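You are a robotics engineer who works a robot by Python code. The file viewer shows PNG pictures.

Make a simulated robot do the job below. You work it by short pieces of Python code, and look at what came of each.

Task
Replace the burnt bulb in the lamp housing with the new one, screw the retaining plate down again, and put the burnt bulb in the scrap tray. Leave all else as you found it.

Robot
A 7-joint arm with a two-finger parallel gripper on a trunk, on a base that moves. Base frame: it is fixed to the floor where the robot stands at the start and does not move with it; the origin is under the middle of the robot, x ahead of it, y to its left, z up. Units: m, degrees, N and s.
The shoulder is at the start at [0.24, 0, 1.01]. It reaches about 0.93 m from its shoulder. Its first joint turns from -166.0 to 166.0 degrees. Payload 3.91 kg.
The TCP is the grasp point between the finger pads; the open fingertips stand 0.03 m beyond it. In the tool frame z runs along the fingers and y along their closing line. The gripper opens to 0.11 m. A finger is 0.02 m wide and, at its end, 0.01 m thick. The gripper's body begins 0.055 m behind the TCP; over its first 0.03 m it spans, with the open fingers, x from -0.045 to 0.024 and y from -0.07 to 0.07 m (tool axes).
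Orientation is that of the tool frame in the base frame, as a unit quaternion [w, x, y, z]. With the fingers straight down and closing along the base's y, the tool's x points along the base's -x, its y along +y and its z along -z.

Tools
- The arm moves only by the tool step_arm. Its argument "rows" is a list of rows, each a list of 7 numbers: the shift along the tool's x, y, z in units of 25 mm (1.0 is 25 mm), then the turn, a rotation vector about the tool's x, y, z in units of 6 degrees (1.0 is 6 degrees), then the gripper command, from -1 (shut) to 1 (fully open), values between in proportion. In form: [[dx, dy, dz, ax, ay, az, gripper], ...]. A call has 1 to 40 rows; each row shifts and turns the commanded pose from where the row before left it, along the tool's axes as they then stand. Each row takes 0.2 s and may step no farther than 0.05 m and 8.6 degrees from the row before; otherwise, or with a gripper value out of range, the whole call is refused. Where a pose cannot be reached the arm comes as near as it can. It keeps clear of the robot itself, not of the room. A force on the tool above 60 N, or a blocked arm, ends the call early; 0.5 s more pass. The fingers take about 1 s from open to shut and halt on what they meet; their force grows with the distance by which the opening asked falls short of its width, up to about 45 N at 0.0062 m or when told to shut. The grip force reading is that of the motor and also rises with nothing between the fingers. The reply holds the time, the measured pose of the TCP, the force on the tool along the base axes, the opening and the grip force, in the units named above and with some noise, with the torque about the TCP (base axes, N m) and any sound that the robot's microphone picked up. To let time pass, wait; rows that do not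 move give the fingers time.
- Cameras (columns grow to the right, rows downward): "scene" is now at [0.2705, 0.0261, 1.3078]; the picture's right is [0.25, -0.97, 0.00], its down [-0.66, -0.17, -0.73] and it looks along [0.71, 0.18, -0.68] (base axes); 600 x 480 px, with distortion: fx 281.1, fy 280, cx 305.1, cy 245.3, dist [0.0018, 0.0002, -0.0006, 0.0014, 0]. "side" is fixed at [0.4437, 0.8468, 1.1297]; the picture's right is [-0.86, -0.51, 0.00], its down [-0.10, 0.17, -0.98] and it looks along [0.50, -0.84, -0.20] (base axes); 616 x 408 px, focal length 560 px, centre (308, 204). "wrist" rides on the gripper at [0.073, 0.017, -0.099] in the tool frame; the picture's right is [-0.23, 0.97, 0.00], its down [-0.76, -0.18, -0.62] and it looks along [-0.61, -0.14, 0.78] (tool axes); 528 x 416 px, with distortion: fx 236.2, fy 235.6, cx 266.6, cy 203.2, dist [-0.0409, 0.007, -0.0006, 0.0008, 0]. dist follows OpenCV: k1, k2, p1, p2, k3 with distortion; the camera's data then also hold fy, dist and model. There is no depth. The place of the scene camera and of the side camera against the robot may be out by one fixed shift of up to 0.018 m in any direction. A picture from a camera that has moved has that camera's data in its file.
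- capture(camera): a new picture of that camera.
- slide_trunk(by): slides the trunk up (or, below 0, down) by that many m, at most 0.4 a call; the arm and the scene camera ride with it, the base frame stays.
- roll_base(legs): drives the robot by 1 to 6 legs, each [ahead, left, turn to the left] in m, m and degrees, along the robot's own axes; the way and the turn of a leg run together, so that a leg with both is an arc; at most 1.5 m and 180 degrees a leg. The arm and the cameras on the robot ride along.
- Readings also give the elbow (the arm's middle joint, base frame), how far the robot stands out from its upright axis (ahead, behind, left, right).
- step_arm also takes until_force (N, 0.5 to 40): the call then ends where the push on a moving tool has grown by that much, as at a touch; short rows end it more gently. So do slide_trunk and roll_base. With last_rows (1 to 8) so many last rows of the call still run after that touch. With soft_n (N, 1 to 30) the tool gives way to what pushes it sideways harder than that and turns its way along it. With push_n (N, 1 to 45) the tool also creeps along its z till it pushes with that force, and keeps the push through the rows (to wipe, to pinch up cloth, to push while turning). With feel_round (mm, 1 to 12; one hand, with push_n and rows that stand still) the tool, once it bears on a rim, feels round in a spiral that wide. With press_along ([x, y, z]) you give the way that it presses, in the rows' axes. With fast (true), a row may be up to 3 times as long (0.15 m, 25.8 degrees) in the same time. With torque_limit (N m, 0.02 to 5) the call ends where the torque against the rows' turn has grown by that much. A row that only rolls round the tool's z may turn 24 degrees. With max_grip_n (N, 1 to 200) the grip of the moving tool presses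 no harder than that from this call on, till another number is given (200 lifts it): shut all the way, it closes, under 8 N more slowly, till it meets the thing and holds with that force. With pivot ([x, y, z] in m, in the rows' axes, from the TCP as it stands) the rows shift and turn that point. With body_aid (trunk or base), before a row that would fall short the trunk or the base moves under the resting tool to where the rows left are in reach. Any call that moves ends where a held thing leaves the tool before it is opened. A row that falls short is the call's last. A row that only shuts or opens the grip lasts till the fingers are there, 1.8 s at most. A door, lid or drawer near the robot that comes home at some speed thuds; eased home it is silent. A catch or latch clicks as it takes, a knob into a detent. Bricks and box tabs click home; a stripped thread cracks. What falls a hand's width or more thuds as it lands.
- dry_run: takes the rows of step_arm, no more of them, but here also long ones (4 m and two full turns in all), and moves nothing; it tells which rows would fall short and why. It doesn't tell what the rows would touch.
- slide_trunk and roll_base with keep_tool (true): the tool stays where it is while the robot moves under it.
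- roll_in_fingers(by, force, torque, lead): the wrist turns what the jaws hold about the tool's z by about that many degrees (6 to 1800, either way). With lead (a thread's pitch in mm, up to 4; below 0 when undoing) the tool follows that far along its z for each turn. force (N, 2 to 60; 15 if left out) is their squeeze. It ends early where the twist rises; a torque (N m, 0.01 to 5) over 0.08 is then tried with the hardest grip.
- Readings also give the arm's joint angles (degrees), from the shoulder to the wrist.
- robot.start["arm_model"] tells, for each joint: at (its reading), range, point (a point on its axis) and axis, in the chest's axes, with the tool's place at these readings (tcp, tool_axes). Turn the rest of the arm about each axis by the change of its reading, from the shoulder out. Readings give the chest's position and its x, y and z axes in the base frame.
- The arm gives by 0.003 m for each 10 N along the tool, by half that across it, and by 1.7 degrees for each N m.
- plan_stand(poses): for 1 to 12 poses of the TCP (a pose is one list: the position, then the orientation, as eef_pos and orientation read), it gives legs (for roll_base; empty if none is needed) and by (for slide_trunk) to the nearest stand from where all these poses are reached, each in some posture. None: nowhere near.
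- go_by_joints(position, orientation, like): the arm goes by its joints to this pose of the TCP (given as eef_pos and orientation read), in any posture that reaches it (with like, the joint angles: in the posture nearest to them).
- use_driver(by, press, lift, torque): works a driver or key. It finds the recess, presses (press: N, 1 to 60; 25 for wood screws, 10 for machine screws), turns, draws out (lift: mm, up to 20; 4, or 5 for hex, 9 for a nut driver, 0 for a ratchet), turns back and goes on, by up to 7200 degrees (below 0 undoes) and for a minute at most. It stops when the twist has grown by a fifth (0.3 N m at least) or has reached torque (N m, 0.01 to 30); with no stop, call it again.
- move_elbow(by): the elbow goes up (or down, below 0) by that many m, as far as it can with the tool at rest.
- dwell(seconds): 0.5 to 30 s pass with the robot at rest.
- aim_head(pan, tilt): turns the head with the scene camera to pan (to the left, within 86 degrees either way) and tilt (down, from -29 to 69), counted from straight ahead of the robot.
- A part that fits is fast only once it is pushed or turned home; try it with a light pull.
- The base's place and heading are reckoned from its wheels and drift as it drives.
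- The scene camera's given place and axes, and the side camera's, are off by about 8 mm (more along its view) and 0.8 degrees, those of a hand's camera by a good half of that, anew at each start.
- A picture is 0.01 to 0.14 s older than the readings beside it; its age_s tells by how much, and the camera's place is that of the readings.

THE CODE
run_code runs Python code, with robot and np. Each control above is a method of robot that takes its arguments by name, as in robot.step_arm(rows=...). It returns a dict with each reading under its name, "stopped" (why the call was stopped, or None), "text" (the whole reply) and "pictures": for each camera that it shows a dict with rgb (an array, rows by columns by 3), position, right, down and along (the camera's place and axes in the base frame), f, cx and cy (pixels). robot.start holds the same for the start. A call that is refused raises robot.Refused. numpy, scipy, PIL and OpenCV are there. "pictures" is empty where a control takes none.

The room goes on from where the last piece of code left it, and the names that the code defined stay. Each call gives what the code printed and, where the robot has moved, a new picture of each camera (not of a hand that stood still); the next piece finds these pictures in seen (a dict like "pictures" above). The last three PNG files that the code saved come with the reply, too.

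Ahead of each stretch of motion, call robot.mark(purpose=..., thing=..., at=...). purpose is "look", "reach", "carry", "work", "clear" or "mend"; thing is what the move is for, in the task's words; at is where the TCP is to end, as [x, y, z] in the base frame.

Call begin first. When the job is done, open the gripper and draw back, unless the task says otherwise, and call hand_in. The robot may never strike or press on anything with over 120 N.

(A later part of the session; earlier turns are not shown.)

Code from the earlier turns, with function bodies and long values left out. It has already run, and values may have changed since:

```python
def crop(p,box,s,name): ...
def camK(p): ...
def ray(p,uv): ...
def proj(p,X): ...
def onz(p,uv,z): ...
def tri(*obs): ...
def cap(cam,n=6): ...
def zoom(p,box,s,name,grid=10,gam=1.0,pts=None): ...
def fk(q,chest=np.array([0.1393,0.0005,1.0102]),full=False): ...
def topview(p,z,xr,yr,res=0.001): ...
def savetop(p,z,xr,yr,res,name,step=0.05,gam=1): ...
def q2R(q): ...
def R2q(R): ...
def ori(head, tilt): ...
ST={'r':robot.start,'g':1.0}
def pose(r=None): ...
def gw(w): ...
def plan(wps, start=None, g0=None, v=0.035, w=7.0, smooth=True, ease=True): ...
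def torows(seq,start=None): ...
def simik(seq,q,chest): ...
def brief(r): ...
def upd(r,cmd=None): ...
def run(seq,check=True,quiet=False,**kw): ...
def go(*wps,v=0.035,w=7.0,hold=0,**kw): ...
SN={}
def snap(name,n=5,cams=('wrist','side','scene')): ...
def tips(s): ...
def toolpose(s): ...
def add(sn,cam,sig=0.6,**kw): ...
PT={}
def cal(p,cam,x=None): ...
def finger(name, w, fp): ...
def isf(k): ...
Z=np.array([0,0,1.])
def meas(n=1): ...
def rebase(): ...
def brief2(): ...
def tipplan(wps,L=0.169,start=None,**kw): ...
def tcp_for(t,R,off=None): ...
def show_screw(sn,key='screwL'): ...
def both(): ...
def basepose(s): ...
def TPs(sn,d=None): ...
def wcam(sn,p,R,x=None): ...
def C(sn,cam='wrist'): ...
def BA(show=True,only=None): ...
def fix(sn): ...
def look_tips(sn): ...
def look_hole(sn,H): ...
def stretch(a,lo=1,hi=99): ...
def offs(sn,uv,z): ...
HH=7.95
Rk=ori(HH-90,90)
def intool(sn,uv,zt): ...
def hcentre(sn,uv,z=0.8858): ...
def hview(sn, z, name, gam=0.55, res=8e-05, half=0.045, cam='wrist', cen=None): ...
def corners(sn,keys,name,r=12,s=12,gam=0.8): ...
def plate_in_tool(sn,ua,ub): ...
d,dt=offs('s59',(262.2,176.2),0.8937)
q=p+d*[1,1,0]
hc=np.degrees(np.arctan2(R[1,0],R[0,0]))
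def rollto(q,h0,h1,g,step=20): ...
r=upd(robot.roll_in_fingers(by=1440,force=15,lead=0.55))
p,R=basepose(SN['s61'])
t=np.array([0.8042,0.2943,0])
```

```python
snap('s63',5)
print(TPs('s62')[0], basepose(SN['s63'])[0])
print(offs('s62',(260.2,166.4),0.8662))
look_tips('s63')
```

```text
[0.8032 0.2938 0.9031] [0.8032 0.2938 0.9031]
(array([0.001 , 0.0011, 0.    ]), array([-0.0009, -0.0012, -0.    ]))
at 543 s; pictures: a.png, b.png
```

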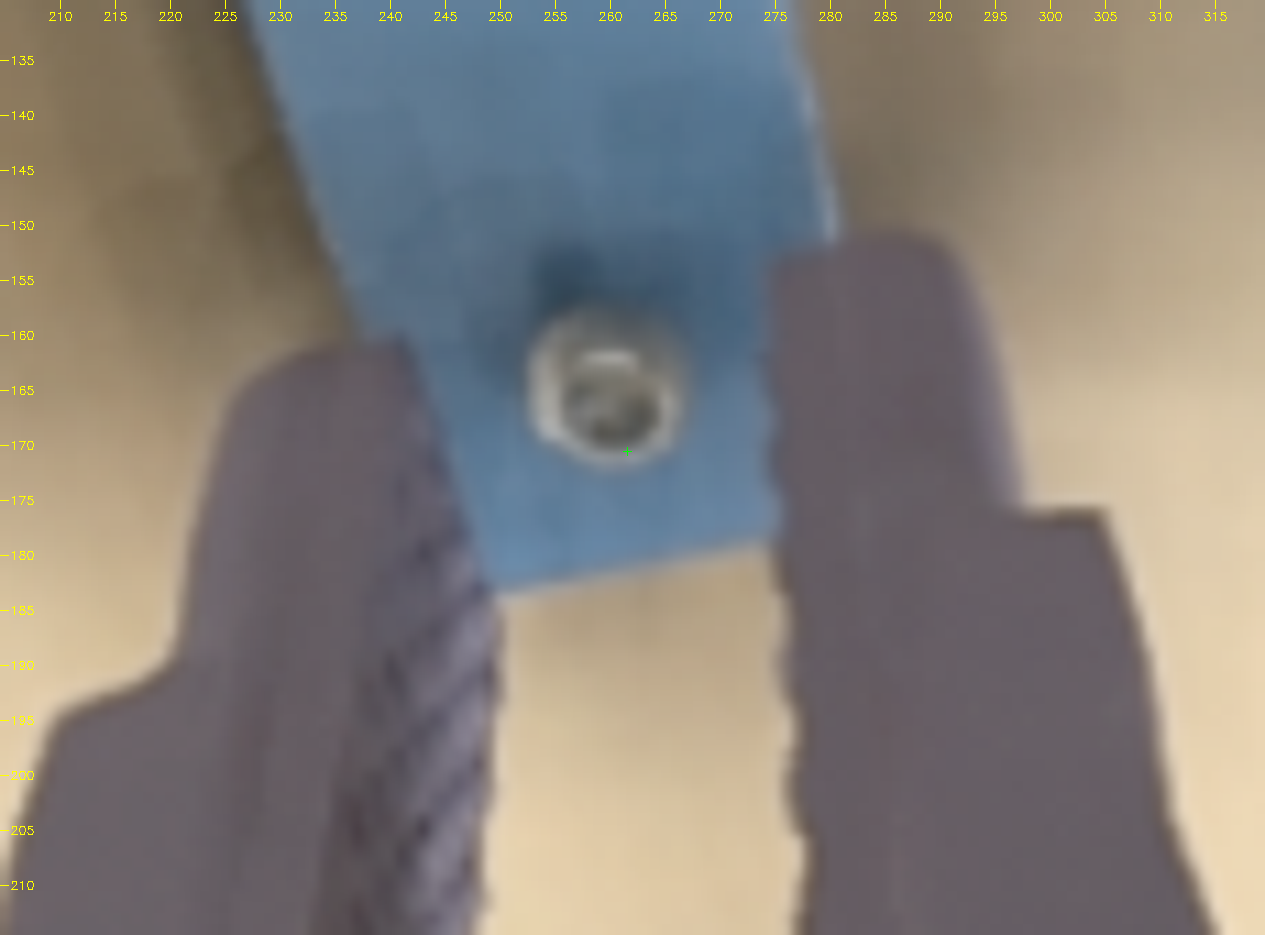

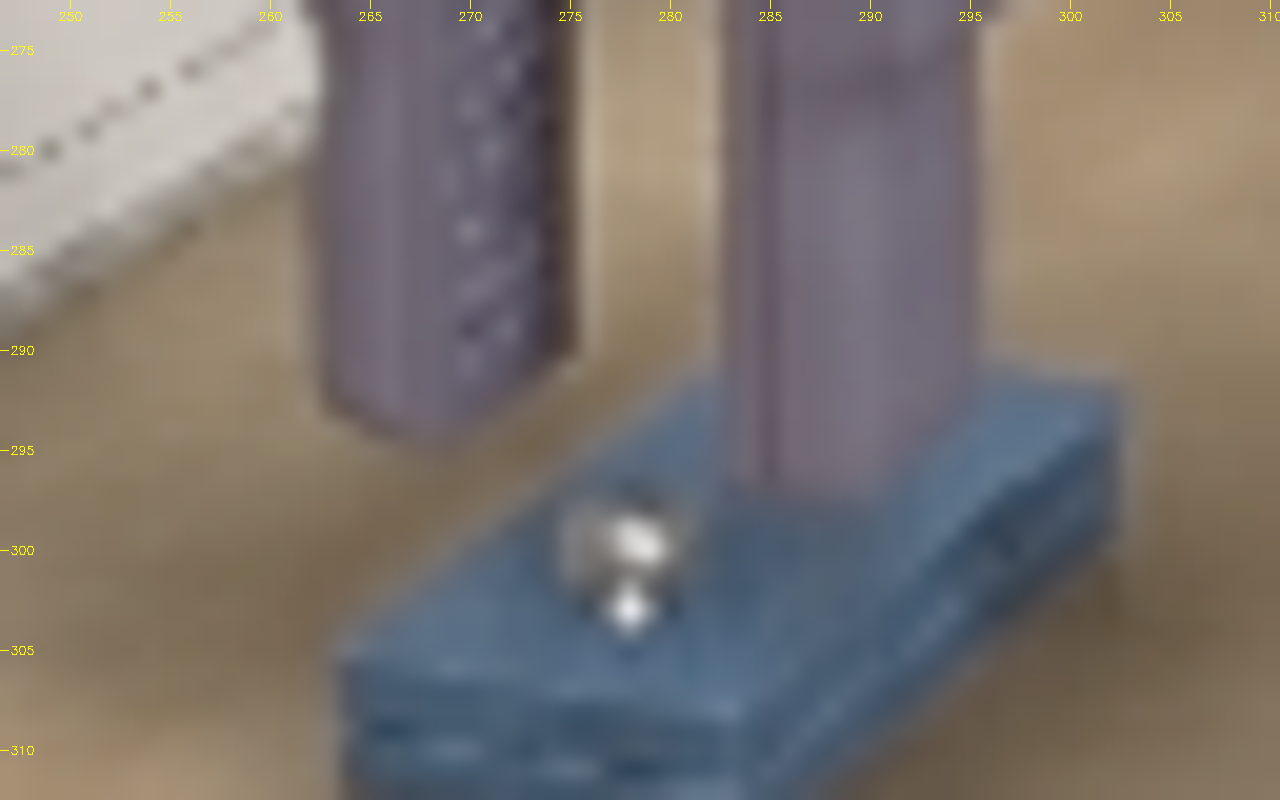

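```python
d,dt=offs('s62',(260.2,166.4),0.8662)
p0=ST['cmd'][0].copy()
q=p0+0.7*d; q[2]=0.8945
robot.mark(purpose='reach',thing='left screw',at=[float(a) for a in q])
q1=q.copy();q1[2]=0.900
r=go((q1,Rk,gw(0.016)),(q,Rk,gw(0.016)),v=0.003,hold=1,until_force=3)
snap('s64',5);print(TPs('s64')[0],basepose(SN['s64'])[0]);look_tips('s64')
```

```text
t 544.7 stop: None | p [0.8052 0.2948 0.8956] z [-0.0028 -0.0002 -1.    ] x [ 0.1368 -0.9906 -0.0002] | F [0.1, 0.0, -0.2] T [-0.02, -0.01, 0.02] | w 0.0154 gf 0.0 | q [5.9, 82.5, -87.0, 66.9, 81.9, -90.0, -37.2] elbow [0.6003, -0.0022, 1.1054] trunk [-0.669, 0.014]
   >> joints allow a turn about the tool's z of: [210.0, -130.0]
   err [ 0.2735 -0.2386  1.1   ] [-0.0112  0.1617 -0.0847]
[0.8044 0.2941 0.8953] [0.8044 0.2941 0.8953]
at 545 s; pictures: scene, wrist, side, a.png, b.png
```

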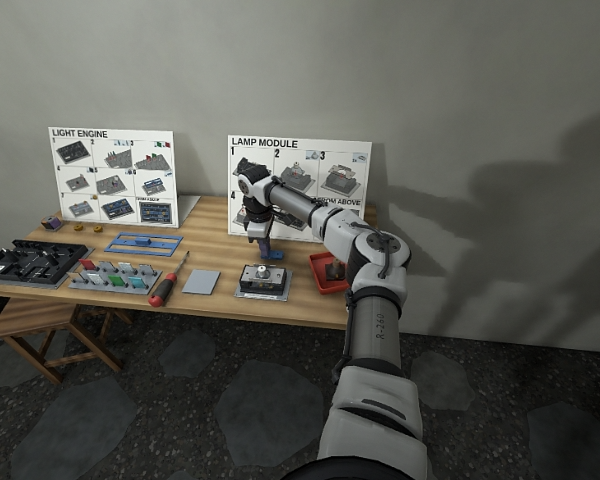

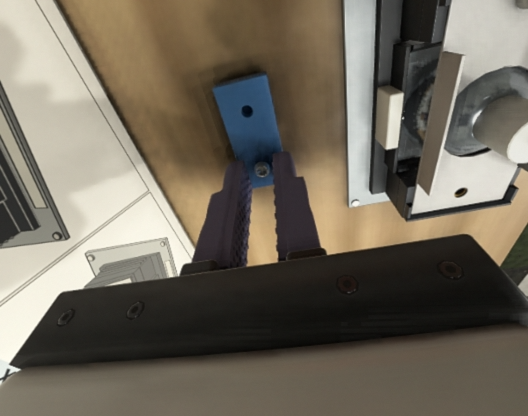

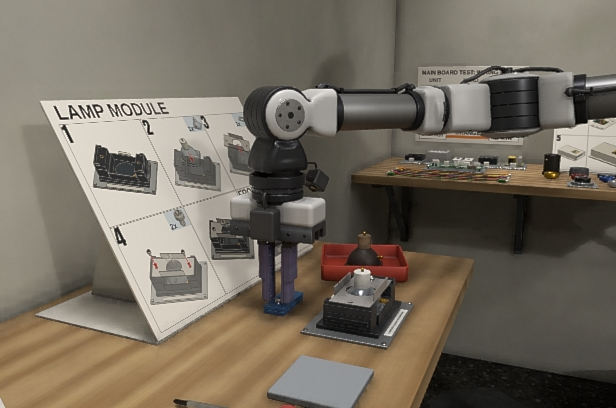

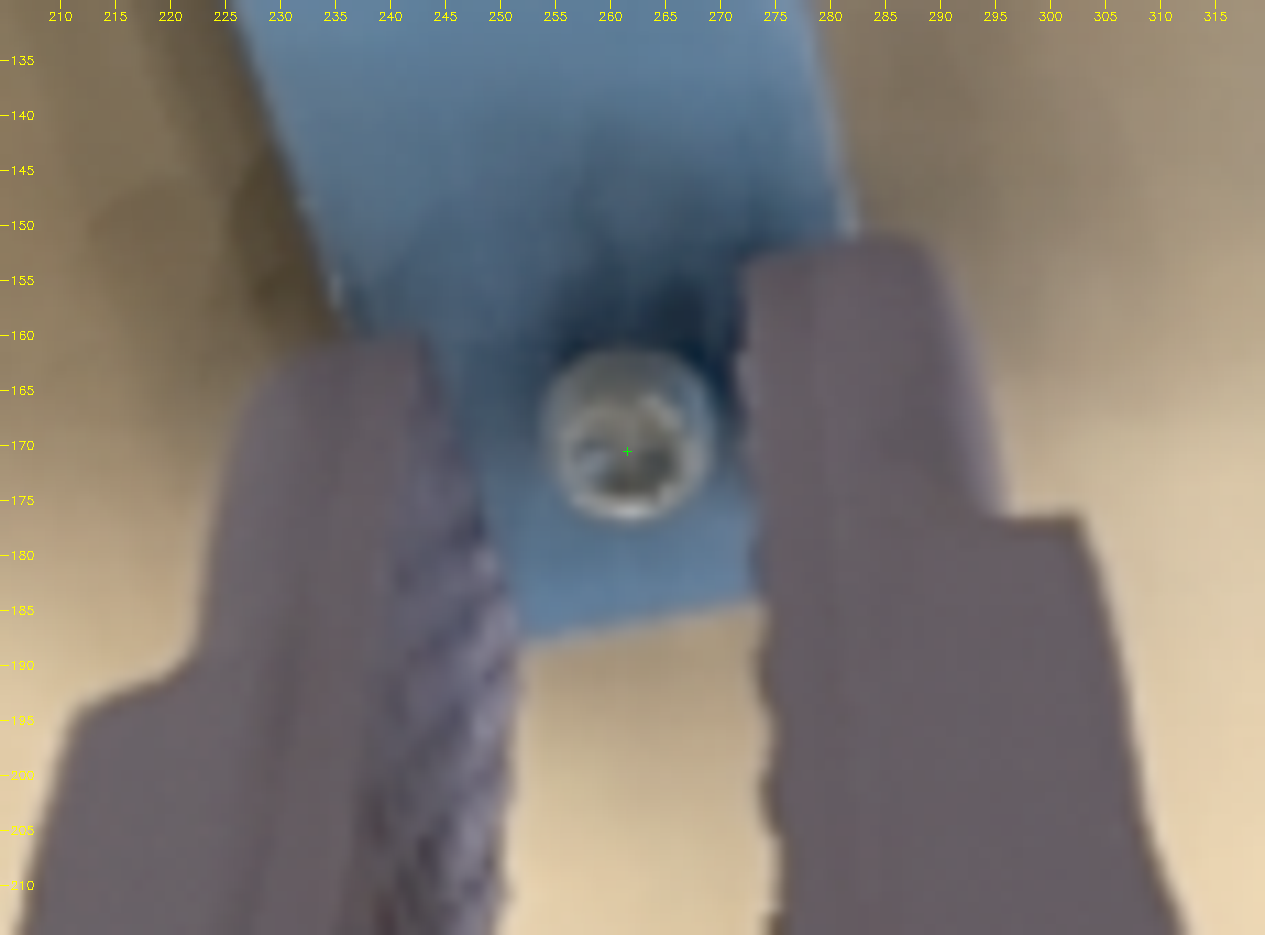

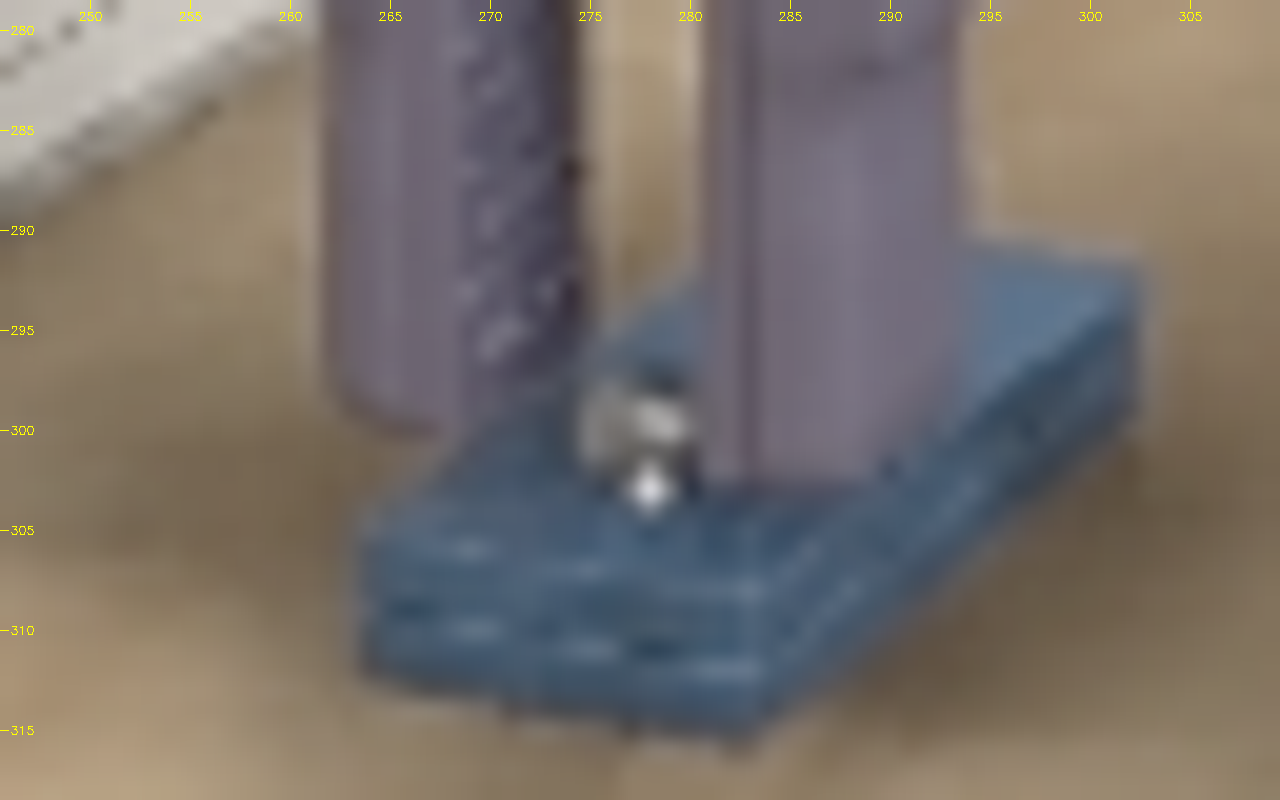

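```python
q=ST['cmd'][0].copy();q[2]-=0.0006
r=run([[q,Rk,gw(0.016)],[q,Rk,-1],[q,Rk,-1]],max_grip_n=20)
print(r['width'],r['gripper_force'])
snap('s65',3);print(TPs('s65')[0])
if 0.0065<r['width']<0.0085:
    HL=PT['hL'].copy()
    Rl=ori(HH-40,90)
    robot.mark(purpose='carry',thing='left screw',at=[float(HL[0]),float(HL[1]),0.9224])
    r=go((q+Z*0.014,Rk,-1),v=0.004,until_force=4)
    snap('s66',5);look_tips('s66')
```

```text
t 546.0 stop: None | p [0.8047 0.2941 0.8945] z [-0.0028 -0.0002 -1.    ] x [ 0.1368 -0.9906 -0.0002] | F [0.3, 0.1, 0.3] T [0.04, 0.0, -0.03] | w 0.0075 gf 30.3 | q [5.9, 82.4, -87.0, 66.9, 81.9, -89.9, -37.2] elbow [0.6003, -0.0022, 1.1054] trunk [-0.669, 0.014]
   >> mean force: [0.89, -0.31, 0.24]
   >> joints allow a turn about the tool's z of: [210.0, -130.0]
   err [-0.2265 -0.9386  0.6   ] [-0.0112  0.1617 -0.0847]
0.0075 30.3
[0.8039 0.2949 0.8945]
t 547.4 stop: None | p [0.8048 0.2957 0.9078] z [-0.0028 -0.0002 -1.    ] x [ 0.1368 -0.9906 -0.0002] | F [-0.1, 1.6, 0.0] T [0.01, -0.01, -0.03] | w 0.0075 gf 29.9 | q [6.0, 83.3, -86.1, 67.3, 82.3, -91.1, -37.0] elbow [0.6005, -0.0034, 1.1113] trunk [-0.669, 0.014]
   >> joints allow a turn about the tool's z of: [210.0, -130.0]
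   err [-0.1265  0.6614 -0.1   ] [-0.0112  0.1617 -0.0847]
at 547 s; pictures: scene, wrist, side, a.png, b.png
```

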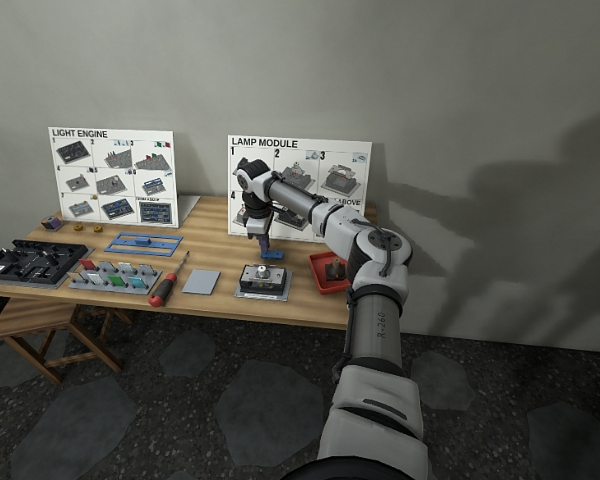

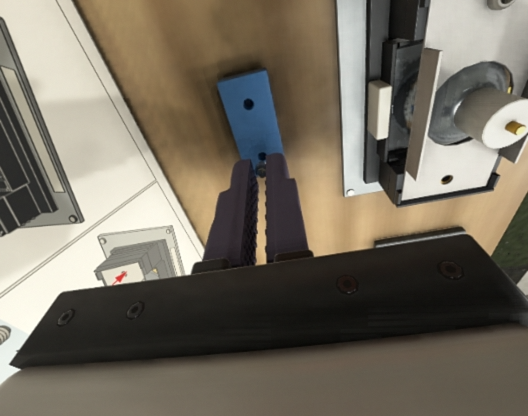

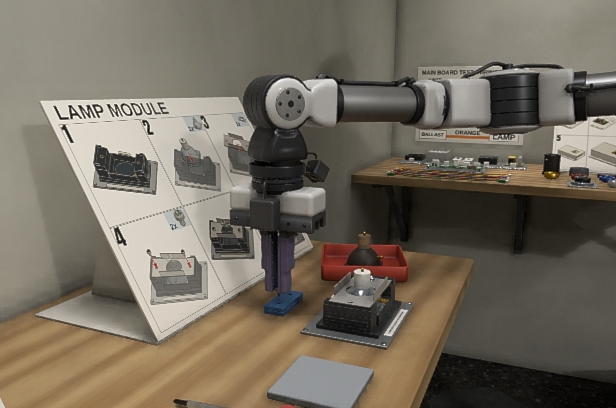

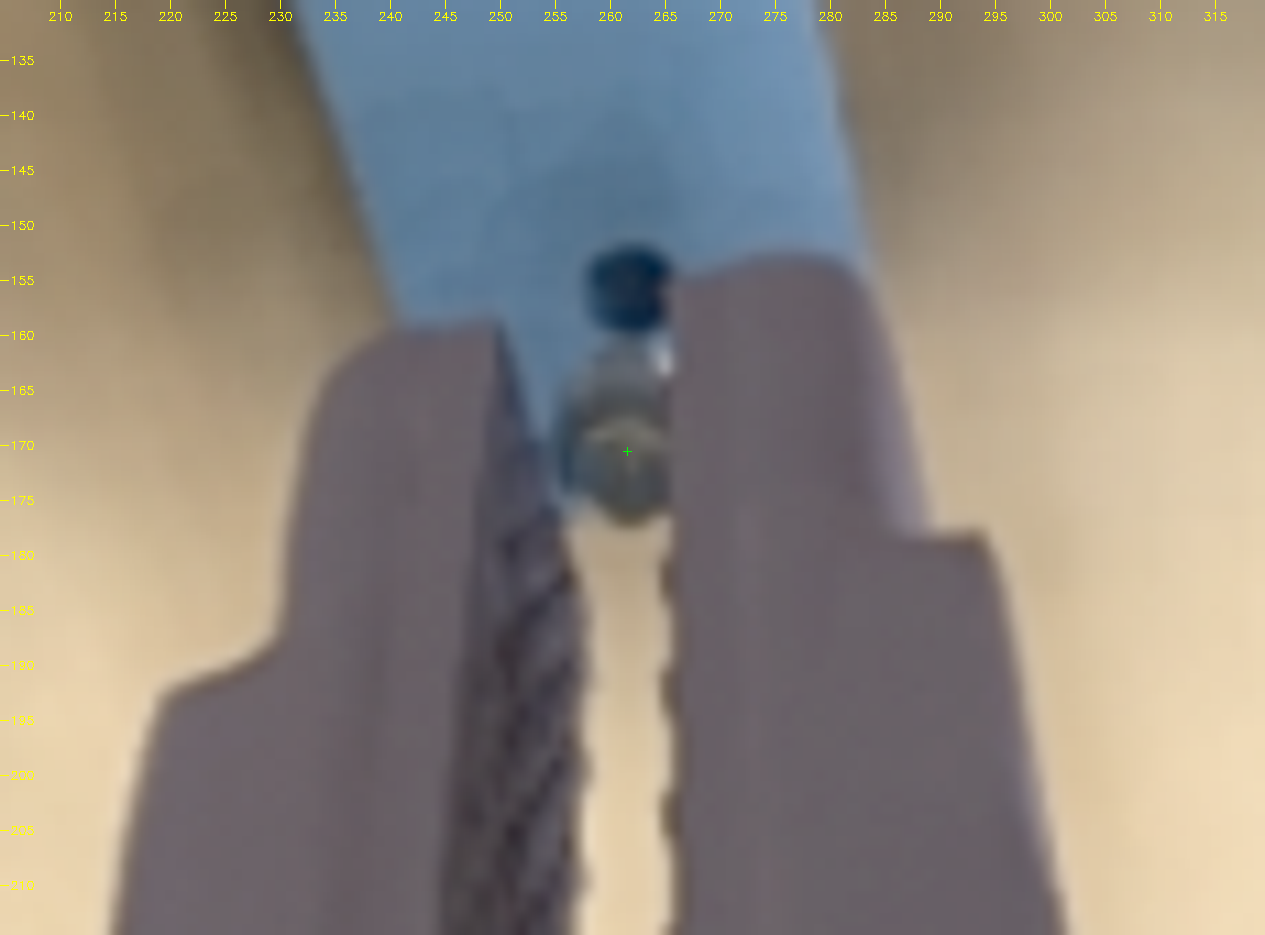

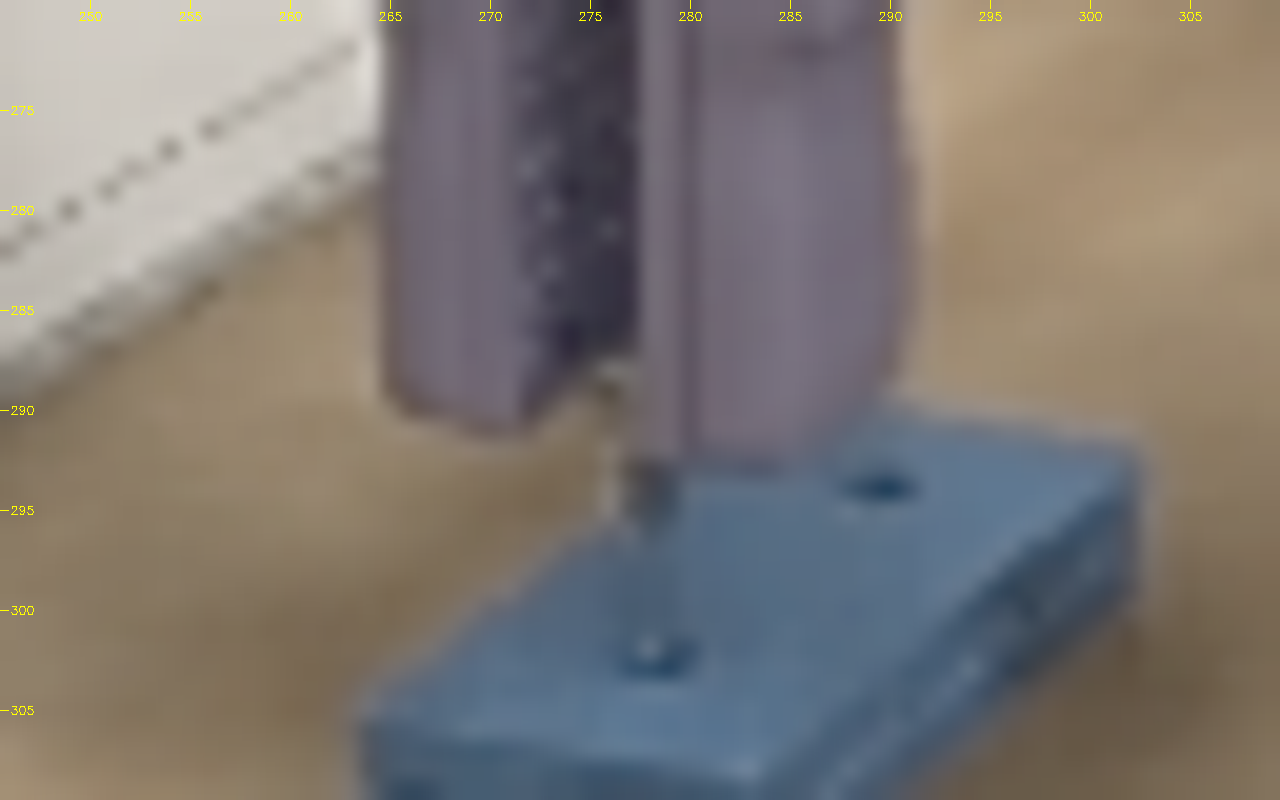

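```python
p=ST['cmd'][0]
tg=np.array([HL[0],HL[1],0.9285])
r=go((np.array([p[0]-0.01,p[1]+0.001,0.95]),ori(HH-80,90),-1),(np.array([HL[0]+0.015,HL[1]-0.001,0.958]),ori(HH-48,90),-1),(tg+Z*0.012,Rl,-1),(tg,Rl,-1),v=0.02,w=6,hold=1)
snap('s67',6);print(TPs('s67')[0],basepose(SN['s67'])[0]);look_hole('s67',HL)
```

```text
t 550.2 stop: None | p [0.6958 0.3036 0.928 ] z [-0.0011 -0.0038 -1.    ] x [ 0.8489 -0.5285  0.0011] | F [-0.6, -0.4, 0.4] T [-0.02, 0.03, -0.02] | w 0.0075 gf 30.5 | q [12.4, 83.5, -87.5, 92.4, 83.6, -93.0, -68.4] elbow [0.5949, -0.0433, 1.1184] trunk [-0.669, 0.014]
   >> joints allow a turn about the tool's z of: [240.0, -100.0]
   err [-0.8408 -0.7123 -0.5   ] [-0.2202  0.0632  0.1435]
[0.6956 0.3037 0.928 ] [0.6956 0.3037 0.928 ]
tip [0.6955 0.3035 0.889 ] hole [0.6966 0.3043 0.8868] [[261.7253 163.1381]
 [259.6583 161.153 ]] [[351.561  300.2542]
 [350.3732 302.0245]]
at 550 s; pictures: scene, wrist, side, a.png, b.png
```

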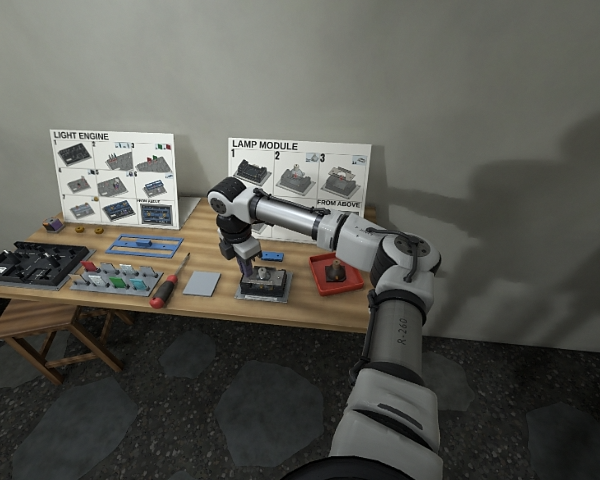

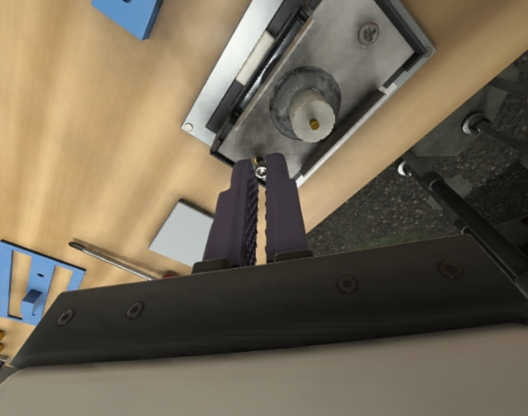

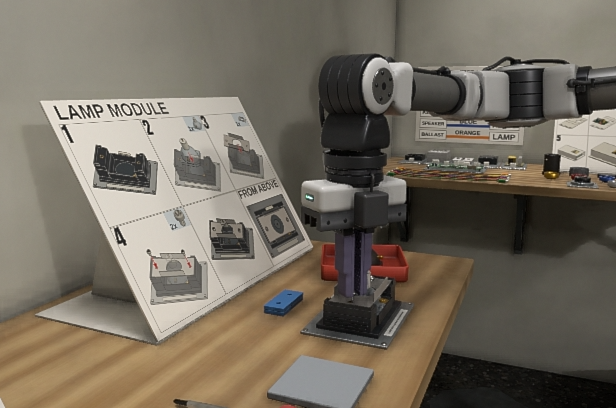

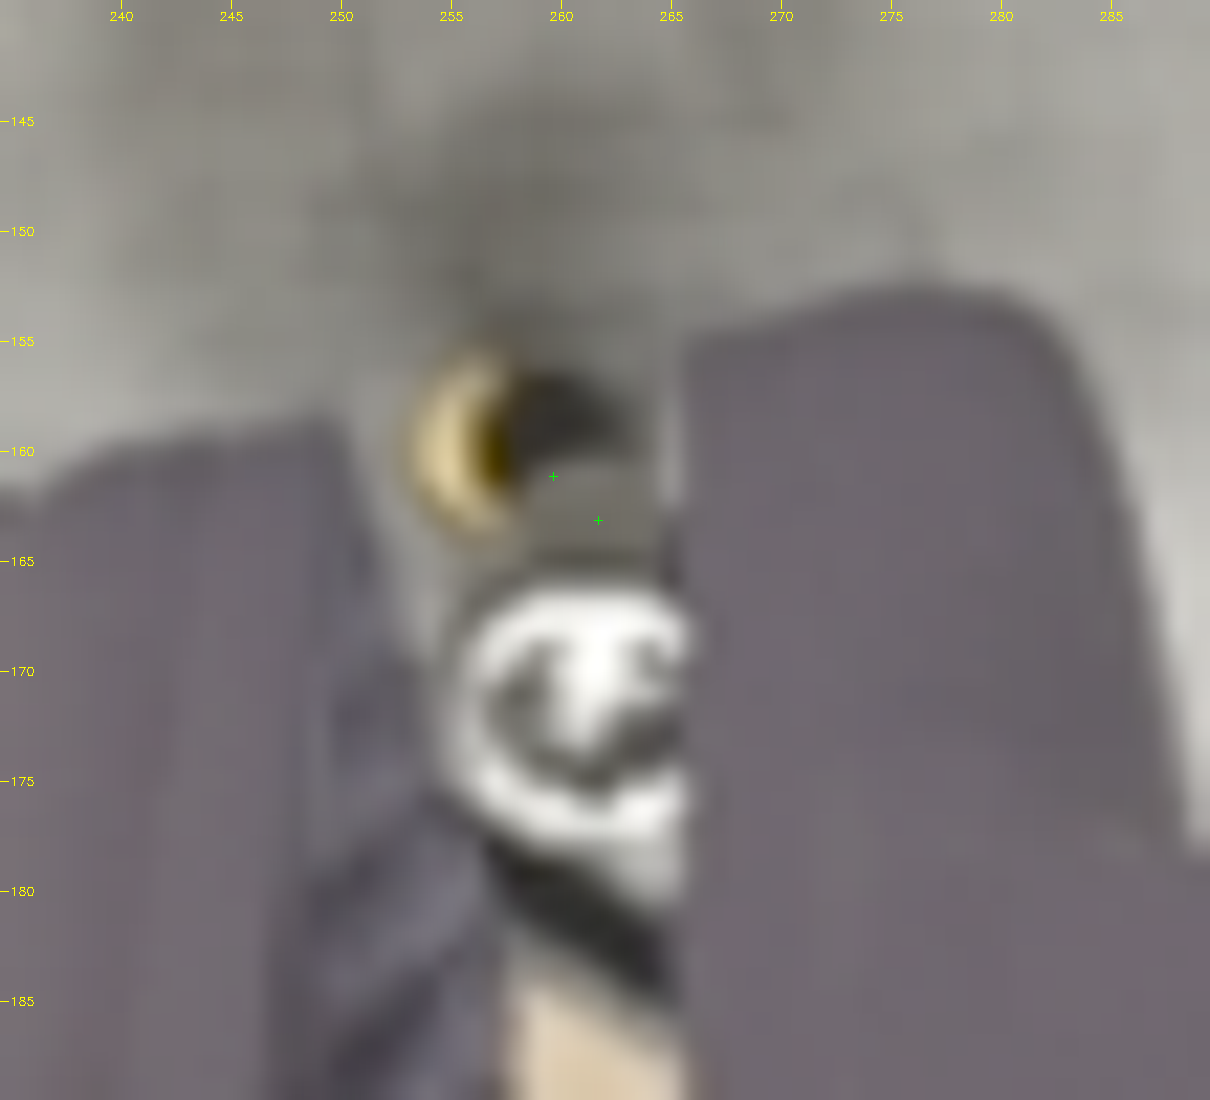

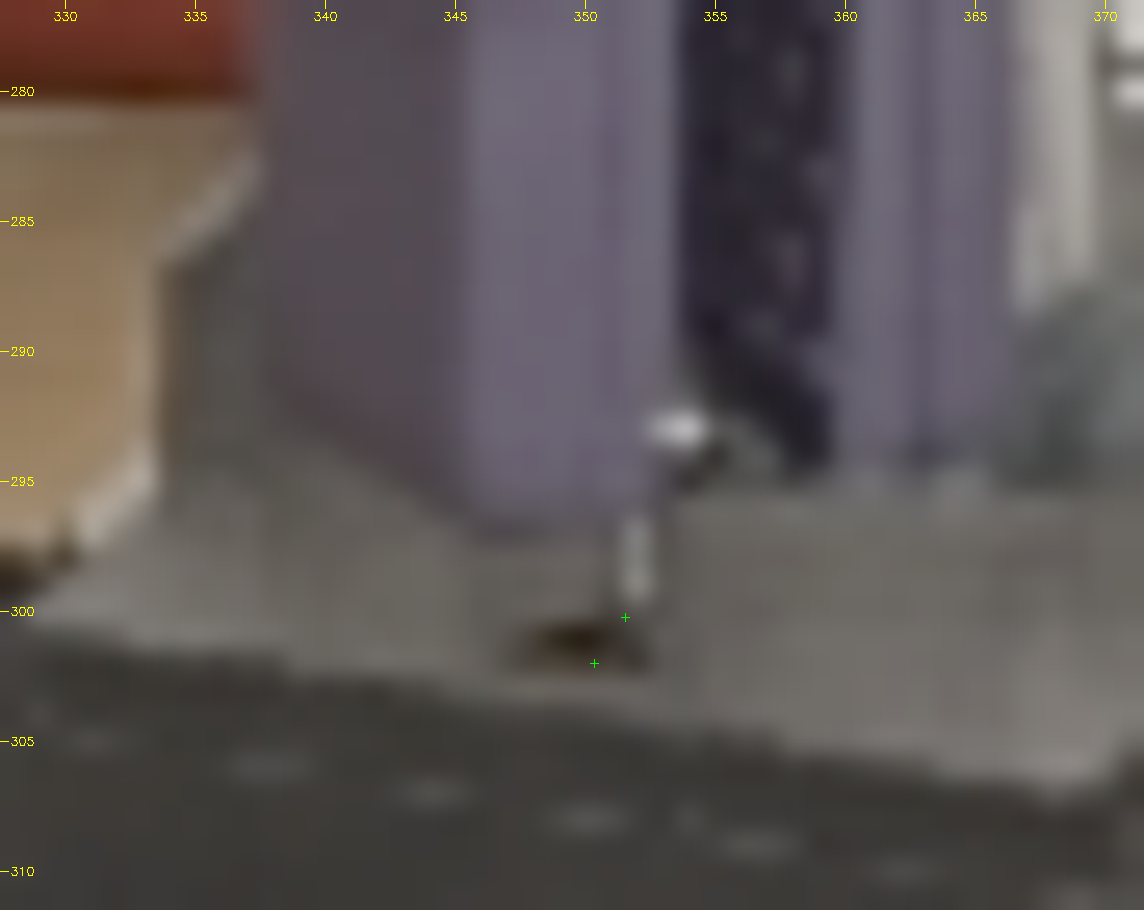

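```python
print(offs('s67',(259.6,159.9),0.8852))
print(offs('s67',(259.6,159.9),0.886))
print(offs('s67',(258.9,160.4),0.8868))
print(intool('s67',(261.6,172.1),0.0283))
print(intool('s67',(261.6,163.6),0.038))
print(onz(C('s67'),(259.6,159.9),0.8852), ST['cmd'][0])
```

```text
(array([0.0012, 0.0008, 0.    ]), array([ 0.0005, -0.0013, -0.    ]))
(array([0.0014, 0.0005, 0.    ]), array([ 0.001 , -0.0012, -0.    ]))
(array([0.0018, 0.0007, 0.    ]), array([ 0.0011, -0.0016, -0.    ]))
[-0.0001  0.      0.0283]
[ 0.0002 -0.      0.038 ]
[0.6967 0.3043 0.8852] [0.6966 0.3043 0.9285]
at 550 s; pictures: none, as the robot has not moved
```

```python
q=ST['cmd'][0]+np.array([0.0007,0.0003,-0.0018])
r=run([[q,Rl,-1],[q,Rl,-1]],until_force=2.5)
snap('s68',6);print(TPs('s68')[0],basepose(SN['s68'])[0]);look_hole('s68',HL)
```

```text
t 550.8 stop: None | p [0.6968 0.3037 0.9259] z [-0.0011 -0.0038 -1.    ] x [ 0.8489 -0.5285  0.0011] | F [-0.4, -0.1, 0.1] T [-0.01, -0.02, -0.01] | w 0.0075 gf 30.2 | q [12.3, 83.4, -87.5, 92.2, 83.5, -92.9, -68.5] elbow [0.597, -0.041, 1.1164] trunk [-0.674, 0.009]
   >> joints allow a turn about the tool's z of: [240.0, -100.0]
   err [-0.5408 -0.9123 -0.8   ] [-0.2202  0.0632  0.1435]
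[0.6964 0.3037 0.9261] [0.6964 0.3037 0.9261]
tip [0.6964 0.3035 0.8871] hole [0.6966 0.3043 0.8868] [[261.7253 163.1381]
 [260.5831 163.4438]] [[350.8711 301.652 ]
 [350.3732 302.0245]]
at 551 s; pictures: scene, wrist, side, a.png, b.png
```

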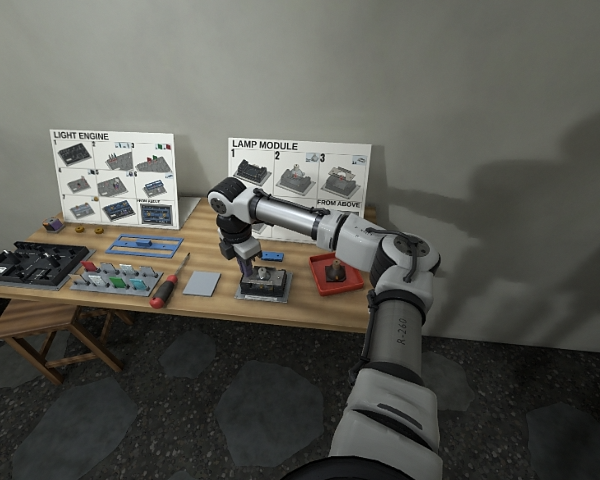

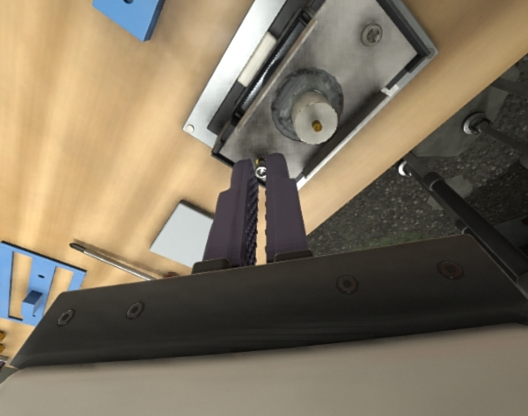

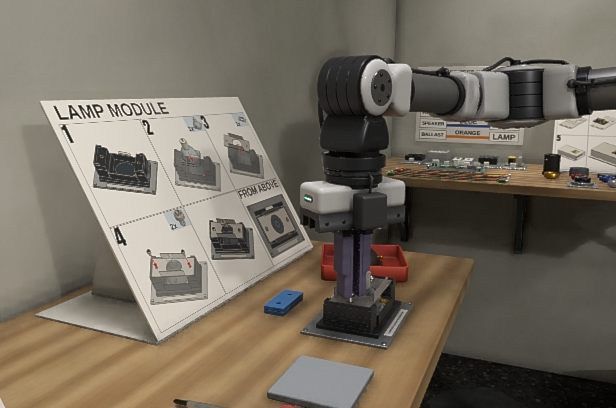

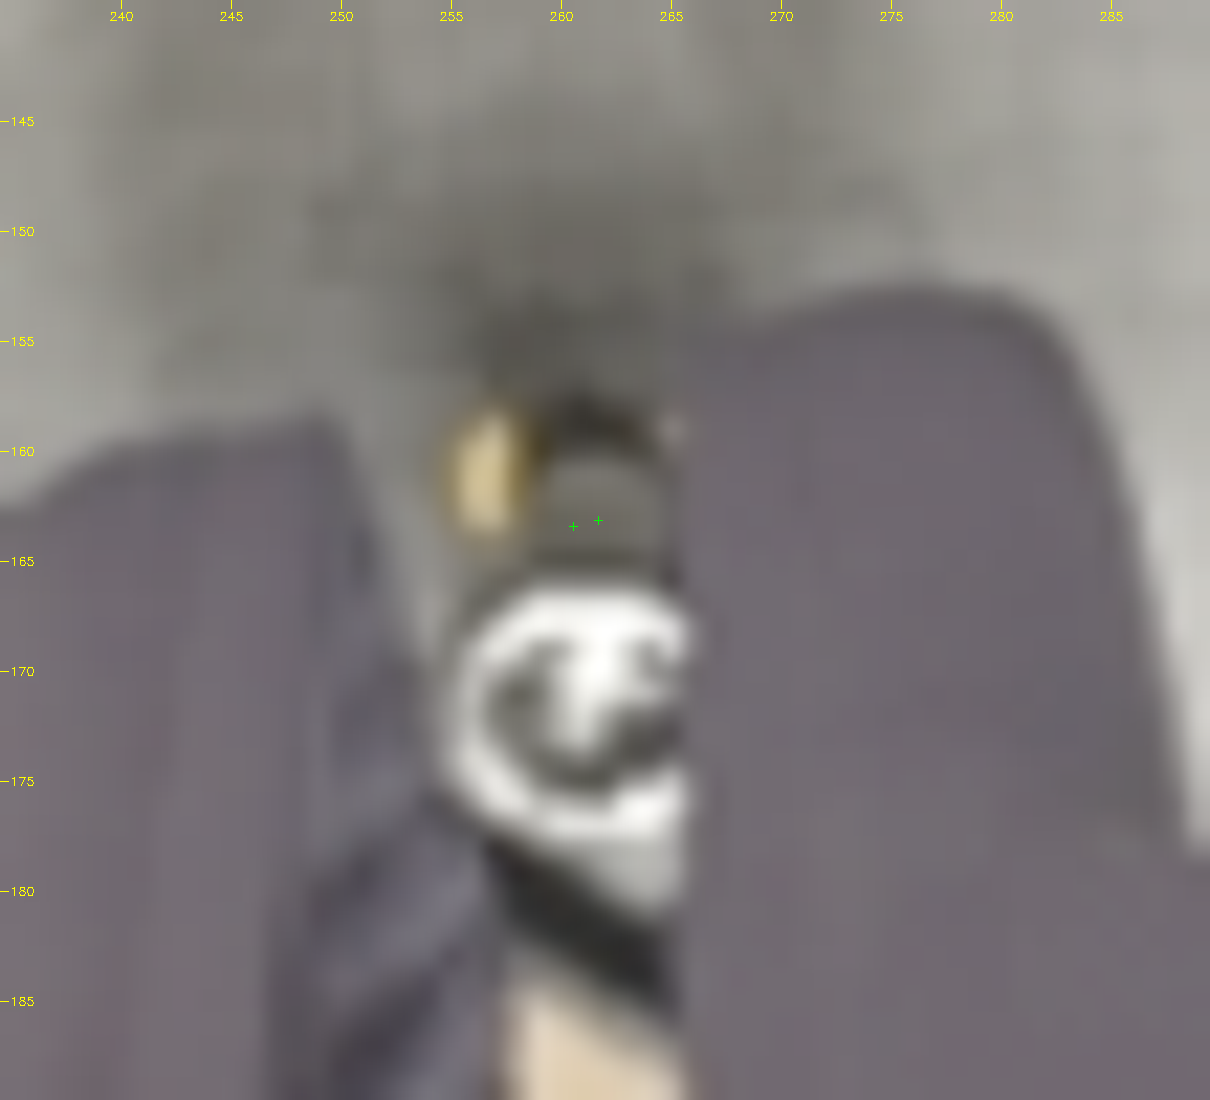

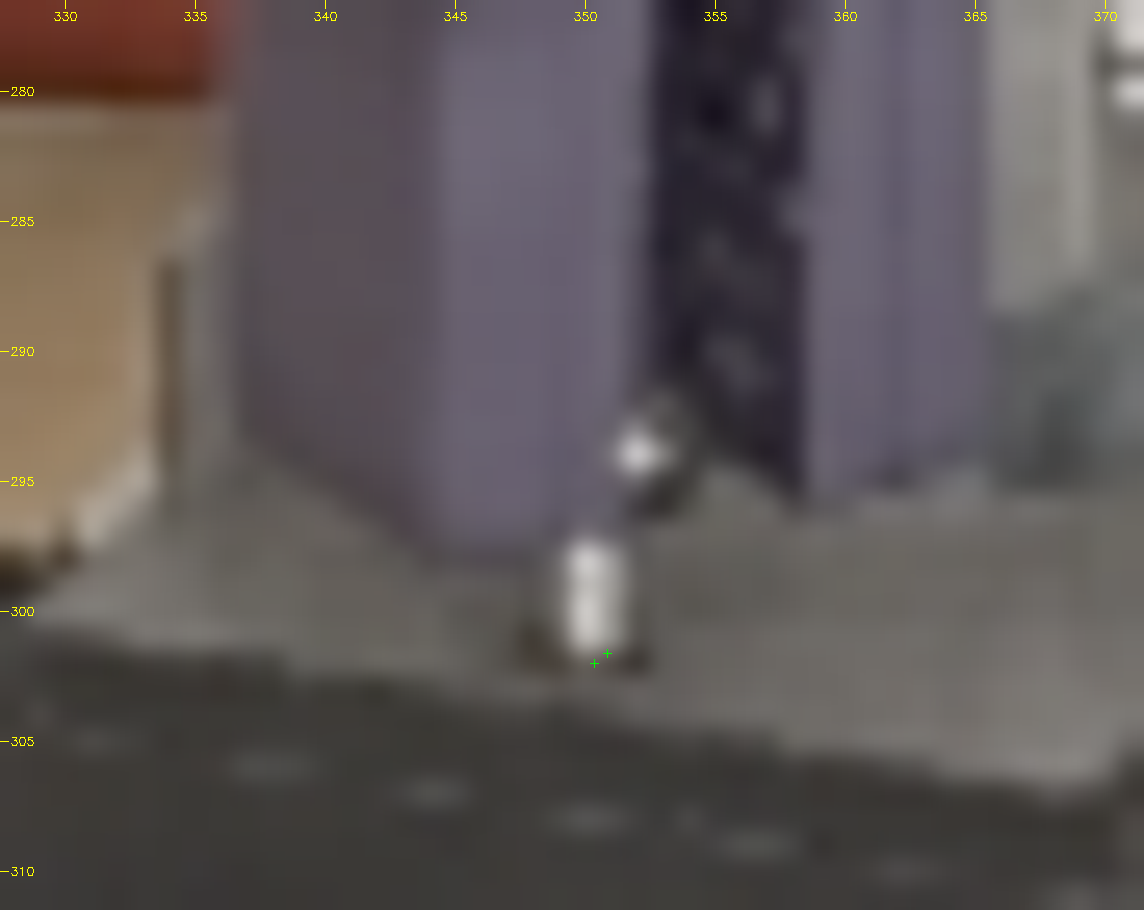

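```python
print(offs('s68',(261.1,161.3),0.8852))
q=ST['cmd'][0]+np.array([0.0001,0.0001,0])
seq=[[q-Z*0.001*i,Rl,-1] for i in range(1,8)]
r=run(seq,until_force=2.5)
snap('s69',6);print(TPs('s69')[0],basepose(SN['s69'])[0]);look_hole('s69',HL)
```

```text
(array([0.0005, 0.0001, 0.    ]), array([ 0.0003, -0.0003, -0.    ]))
t 552.4 stop: stopped in row 6: the force on the tool changed by as much as was asked; the commanded pose now lies on the row's line, as far along as the tool got | p [0.6969 0.3049 0.9226] z [-0.0011 -0.0038 -1.    ] x [ 0.8486 -0.529   0.0011] | F [-0.8, -0.3, 1.0] T [-0.04, 0.01, 0.0] | w 0.0075 gf 30.6 | q [12.3, 83.1, -87.8, 92.1, 83.1, -92.7, -68.5] elbow [0.5985, -0.0411, 1.1181] trunk [-0.674, 0.009]
   >> joints allow a turn about the tool's z of: [240.0, -100.0]
   >> stopped in row 6: the force on the tool changed by as much as was asked; the commanded pose now lies on the row's line, as far along as the tool got
   err [-0.5408  0.1877  2.9   ] [-0.2204  0.0633  0.112 ]
[0.6967 0.3045 0.9226] [0.6967 0.3045 0.9226]
tip [0.6966 0.3043 0.8836] hole [0.6966 0.3043 0.8868] [[261.7253 163.1381]
 [261.6831 165.7738]] [[350.3116 304.6854]
 [350.3732 302.0245]]
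at 552 s; pictures: scene, wrist, side, a.png, b.png
```

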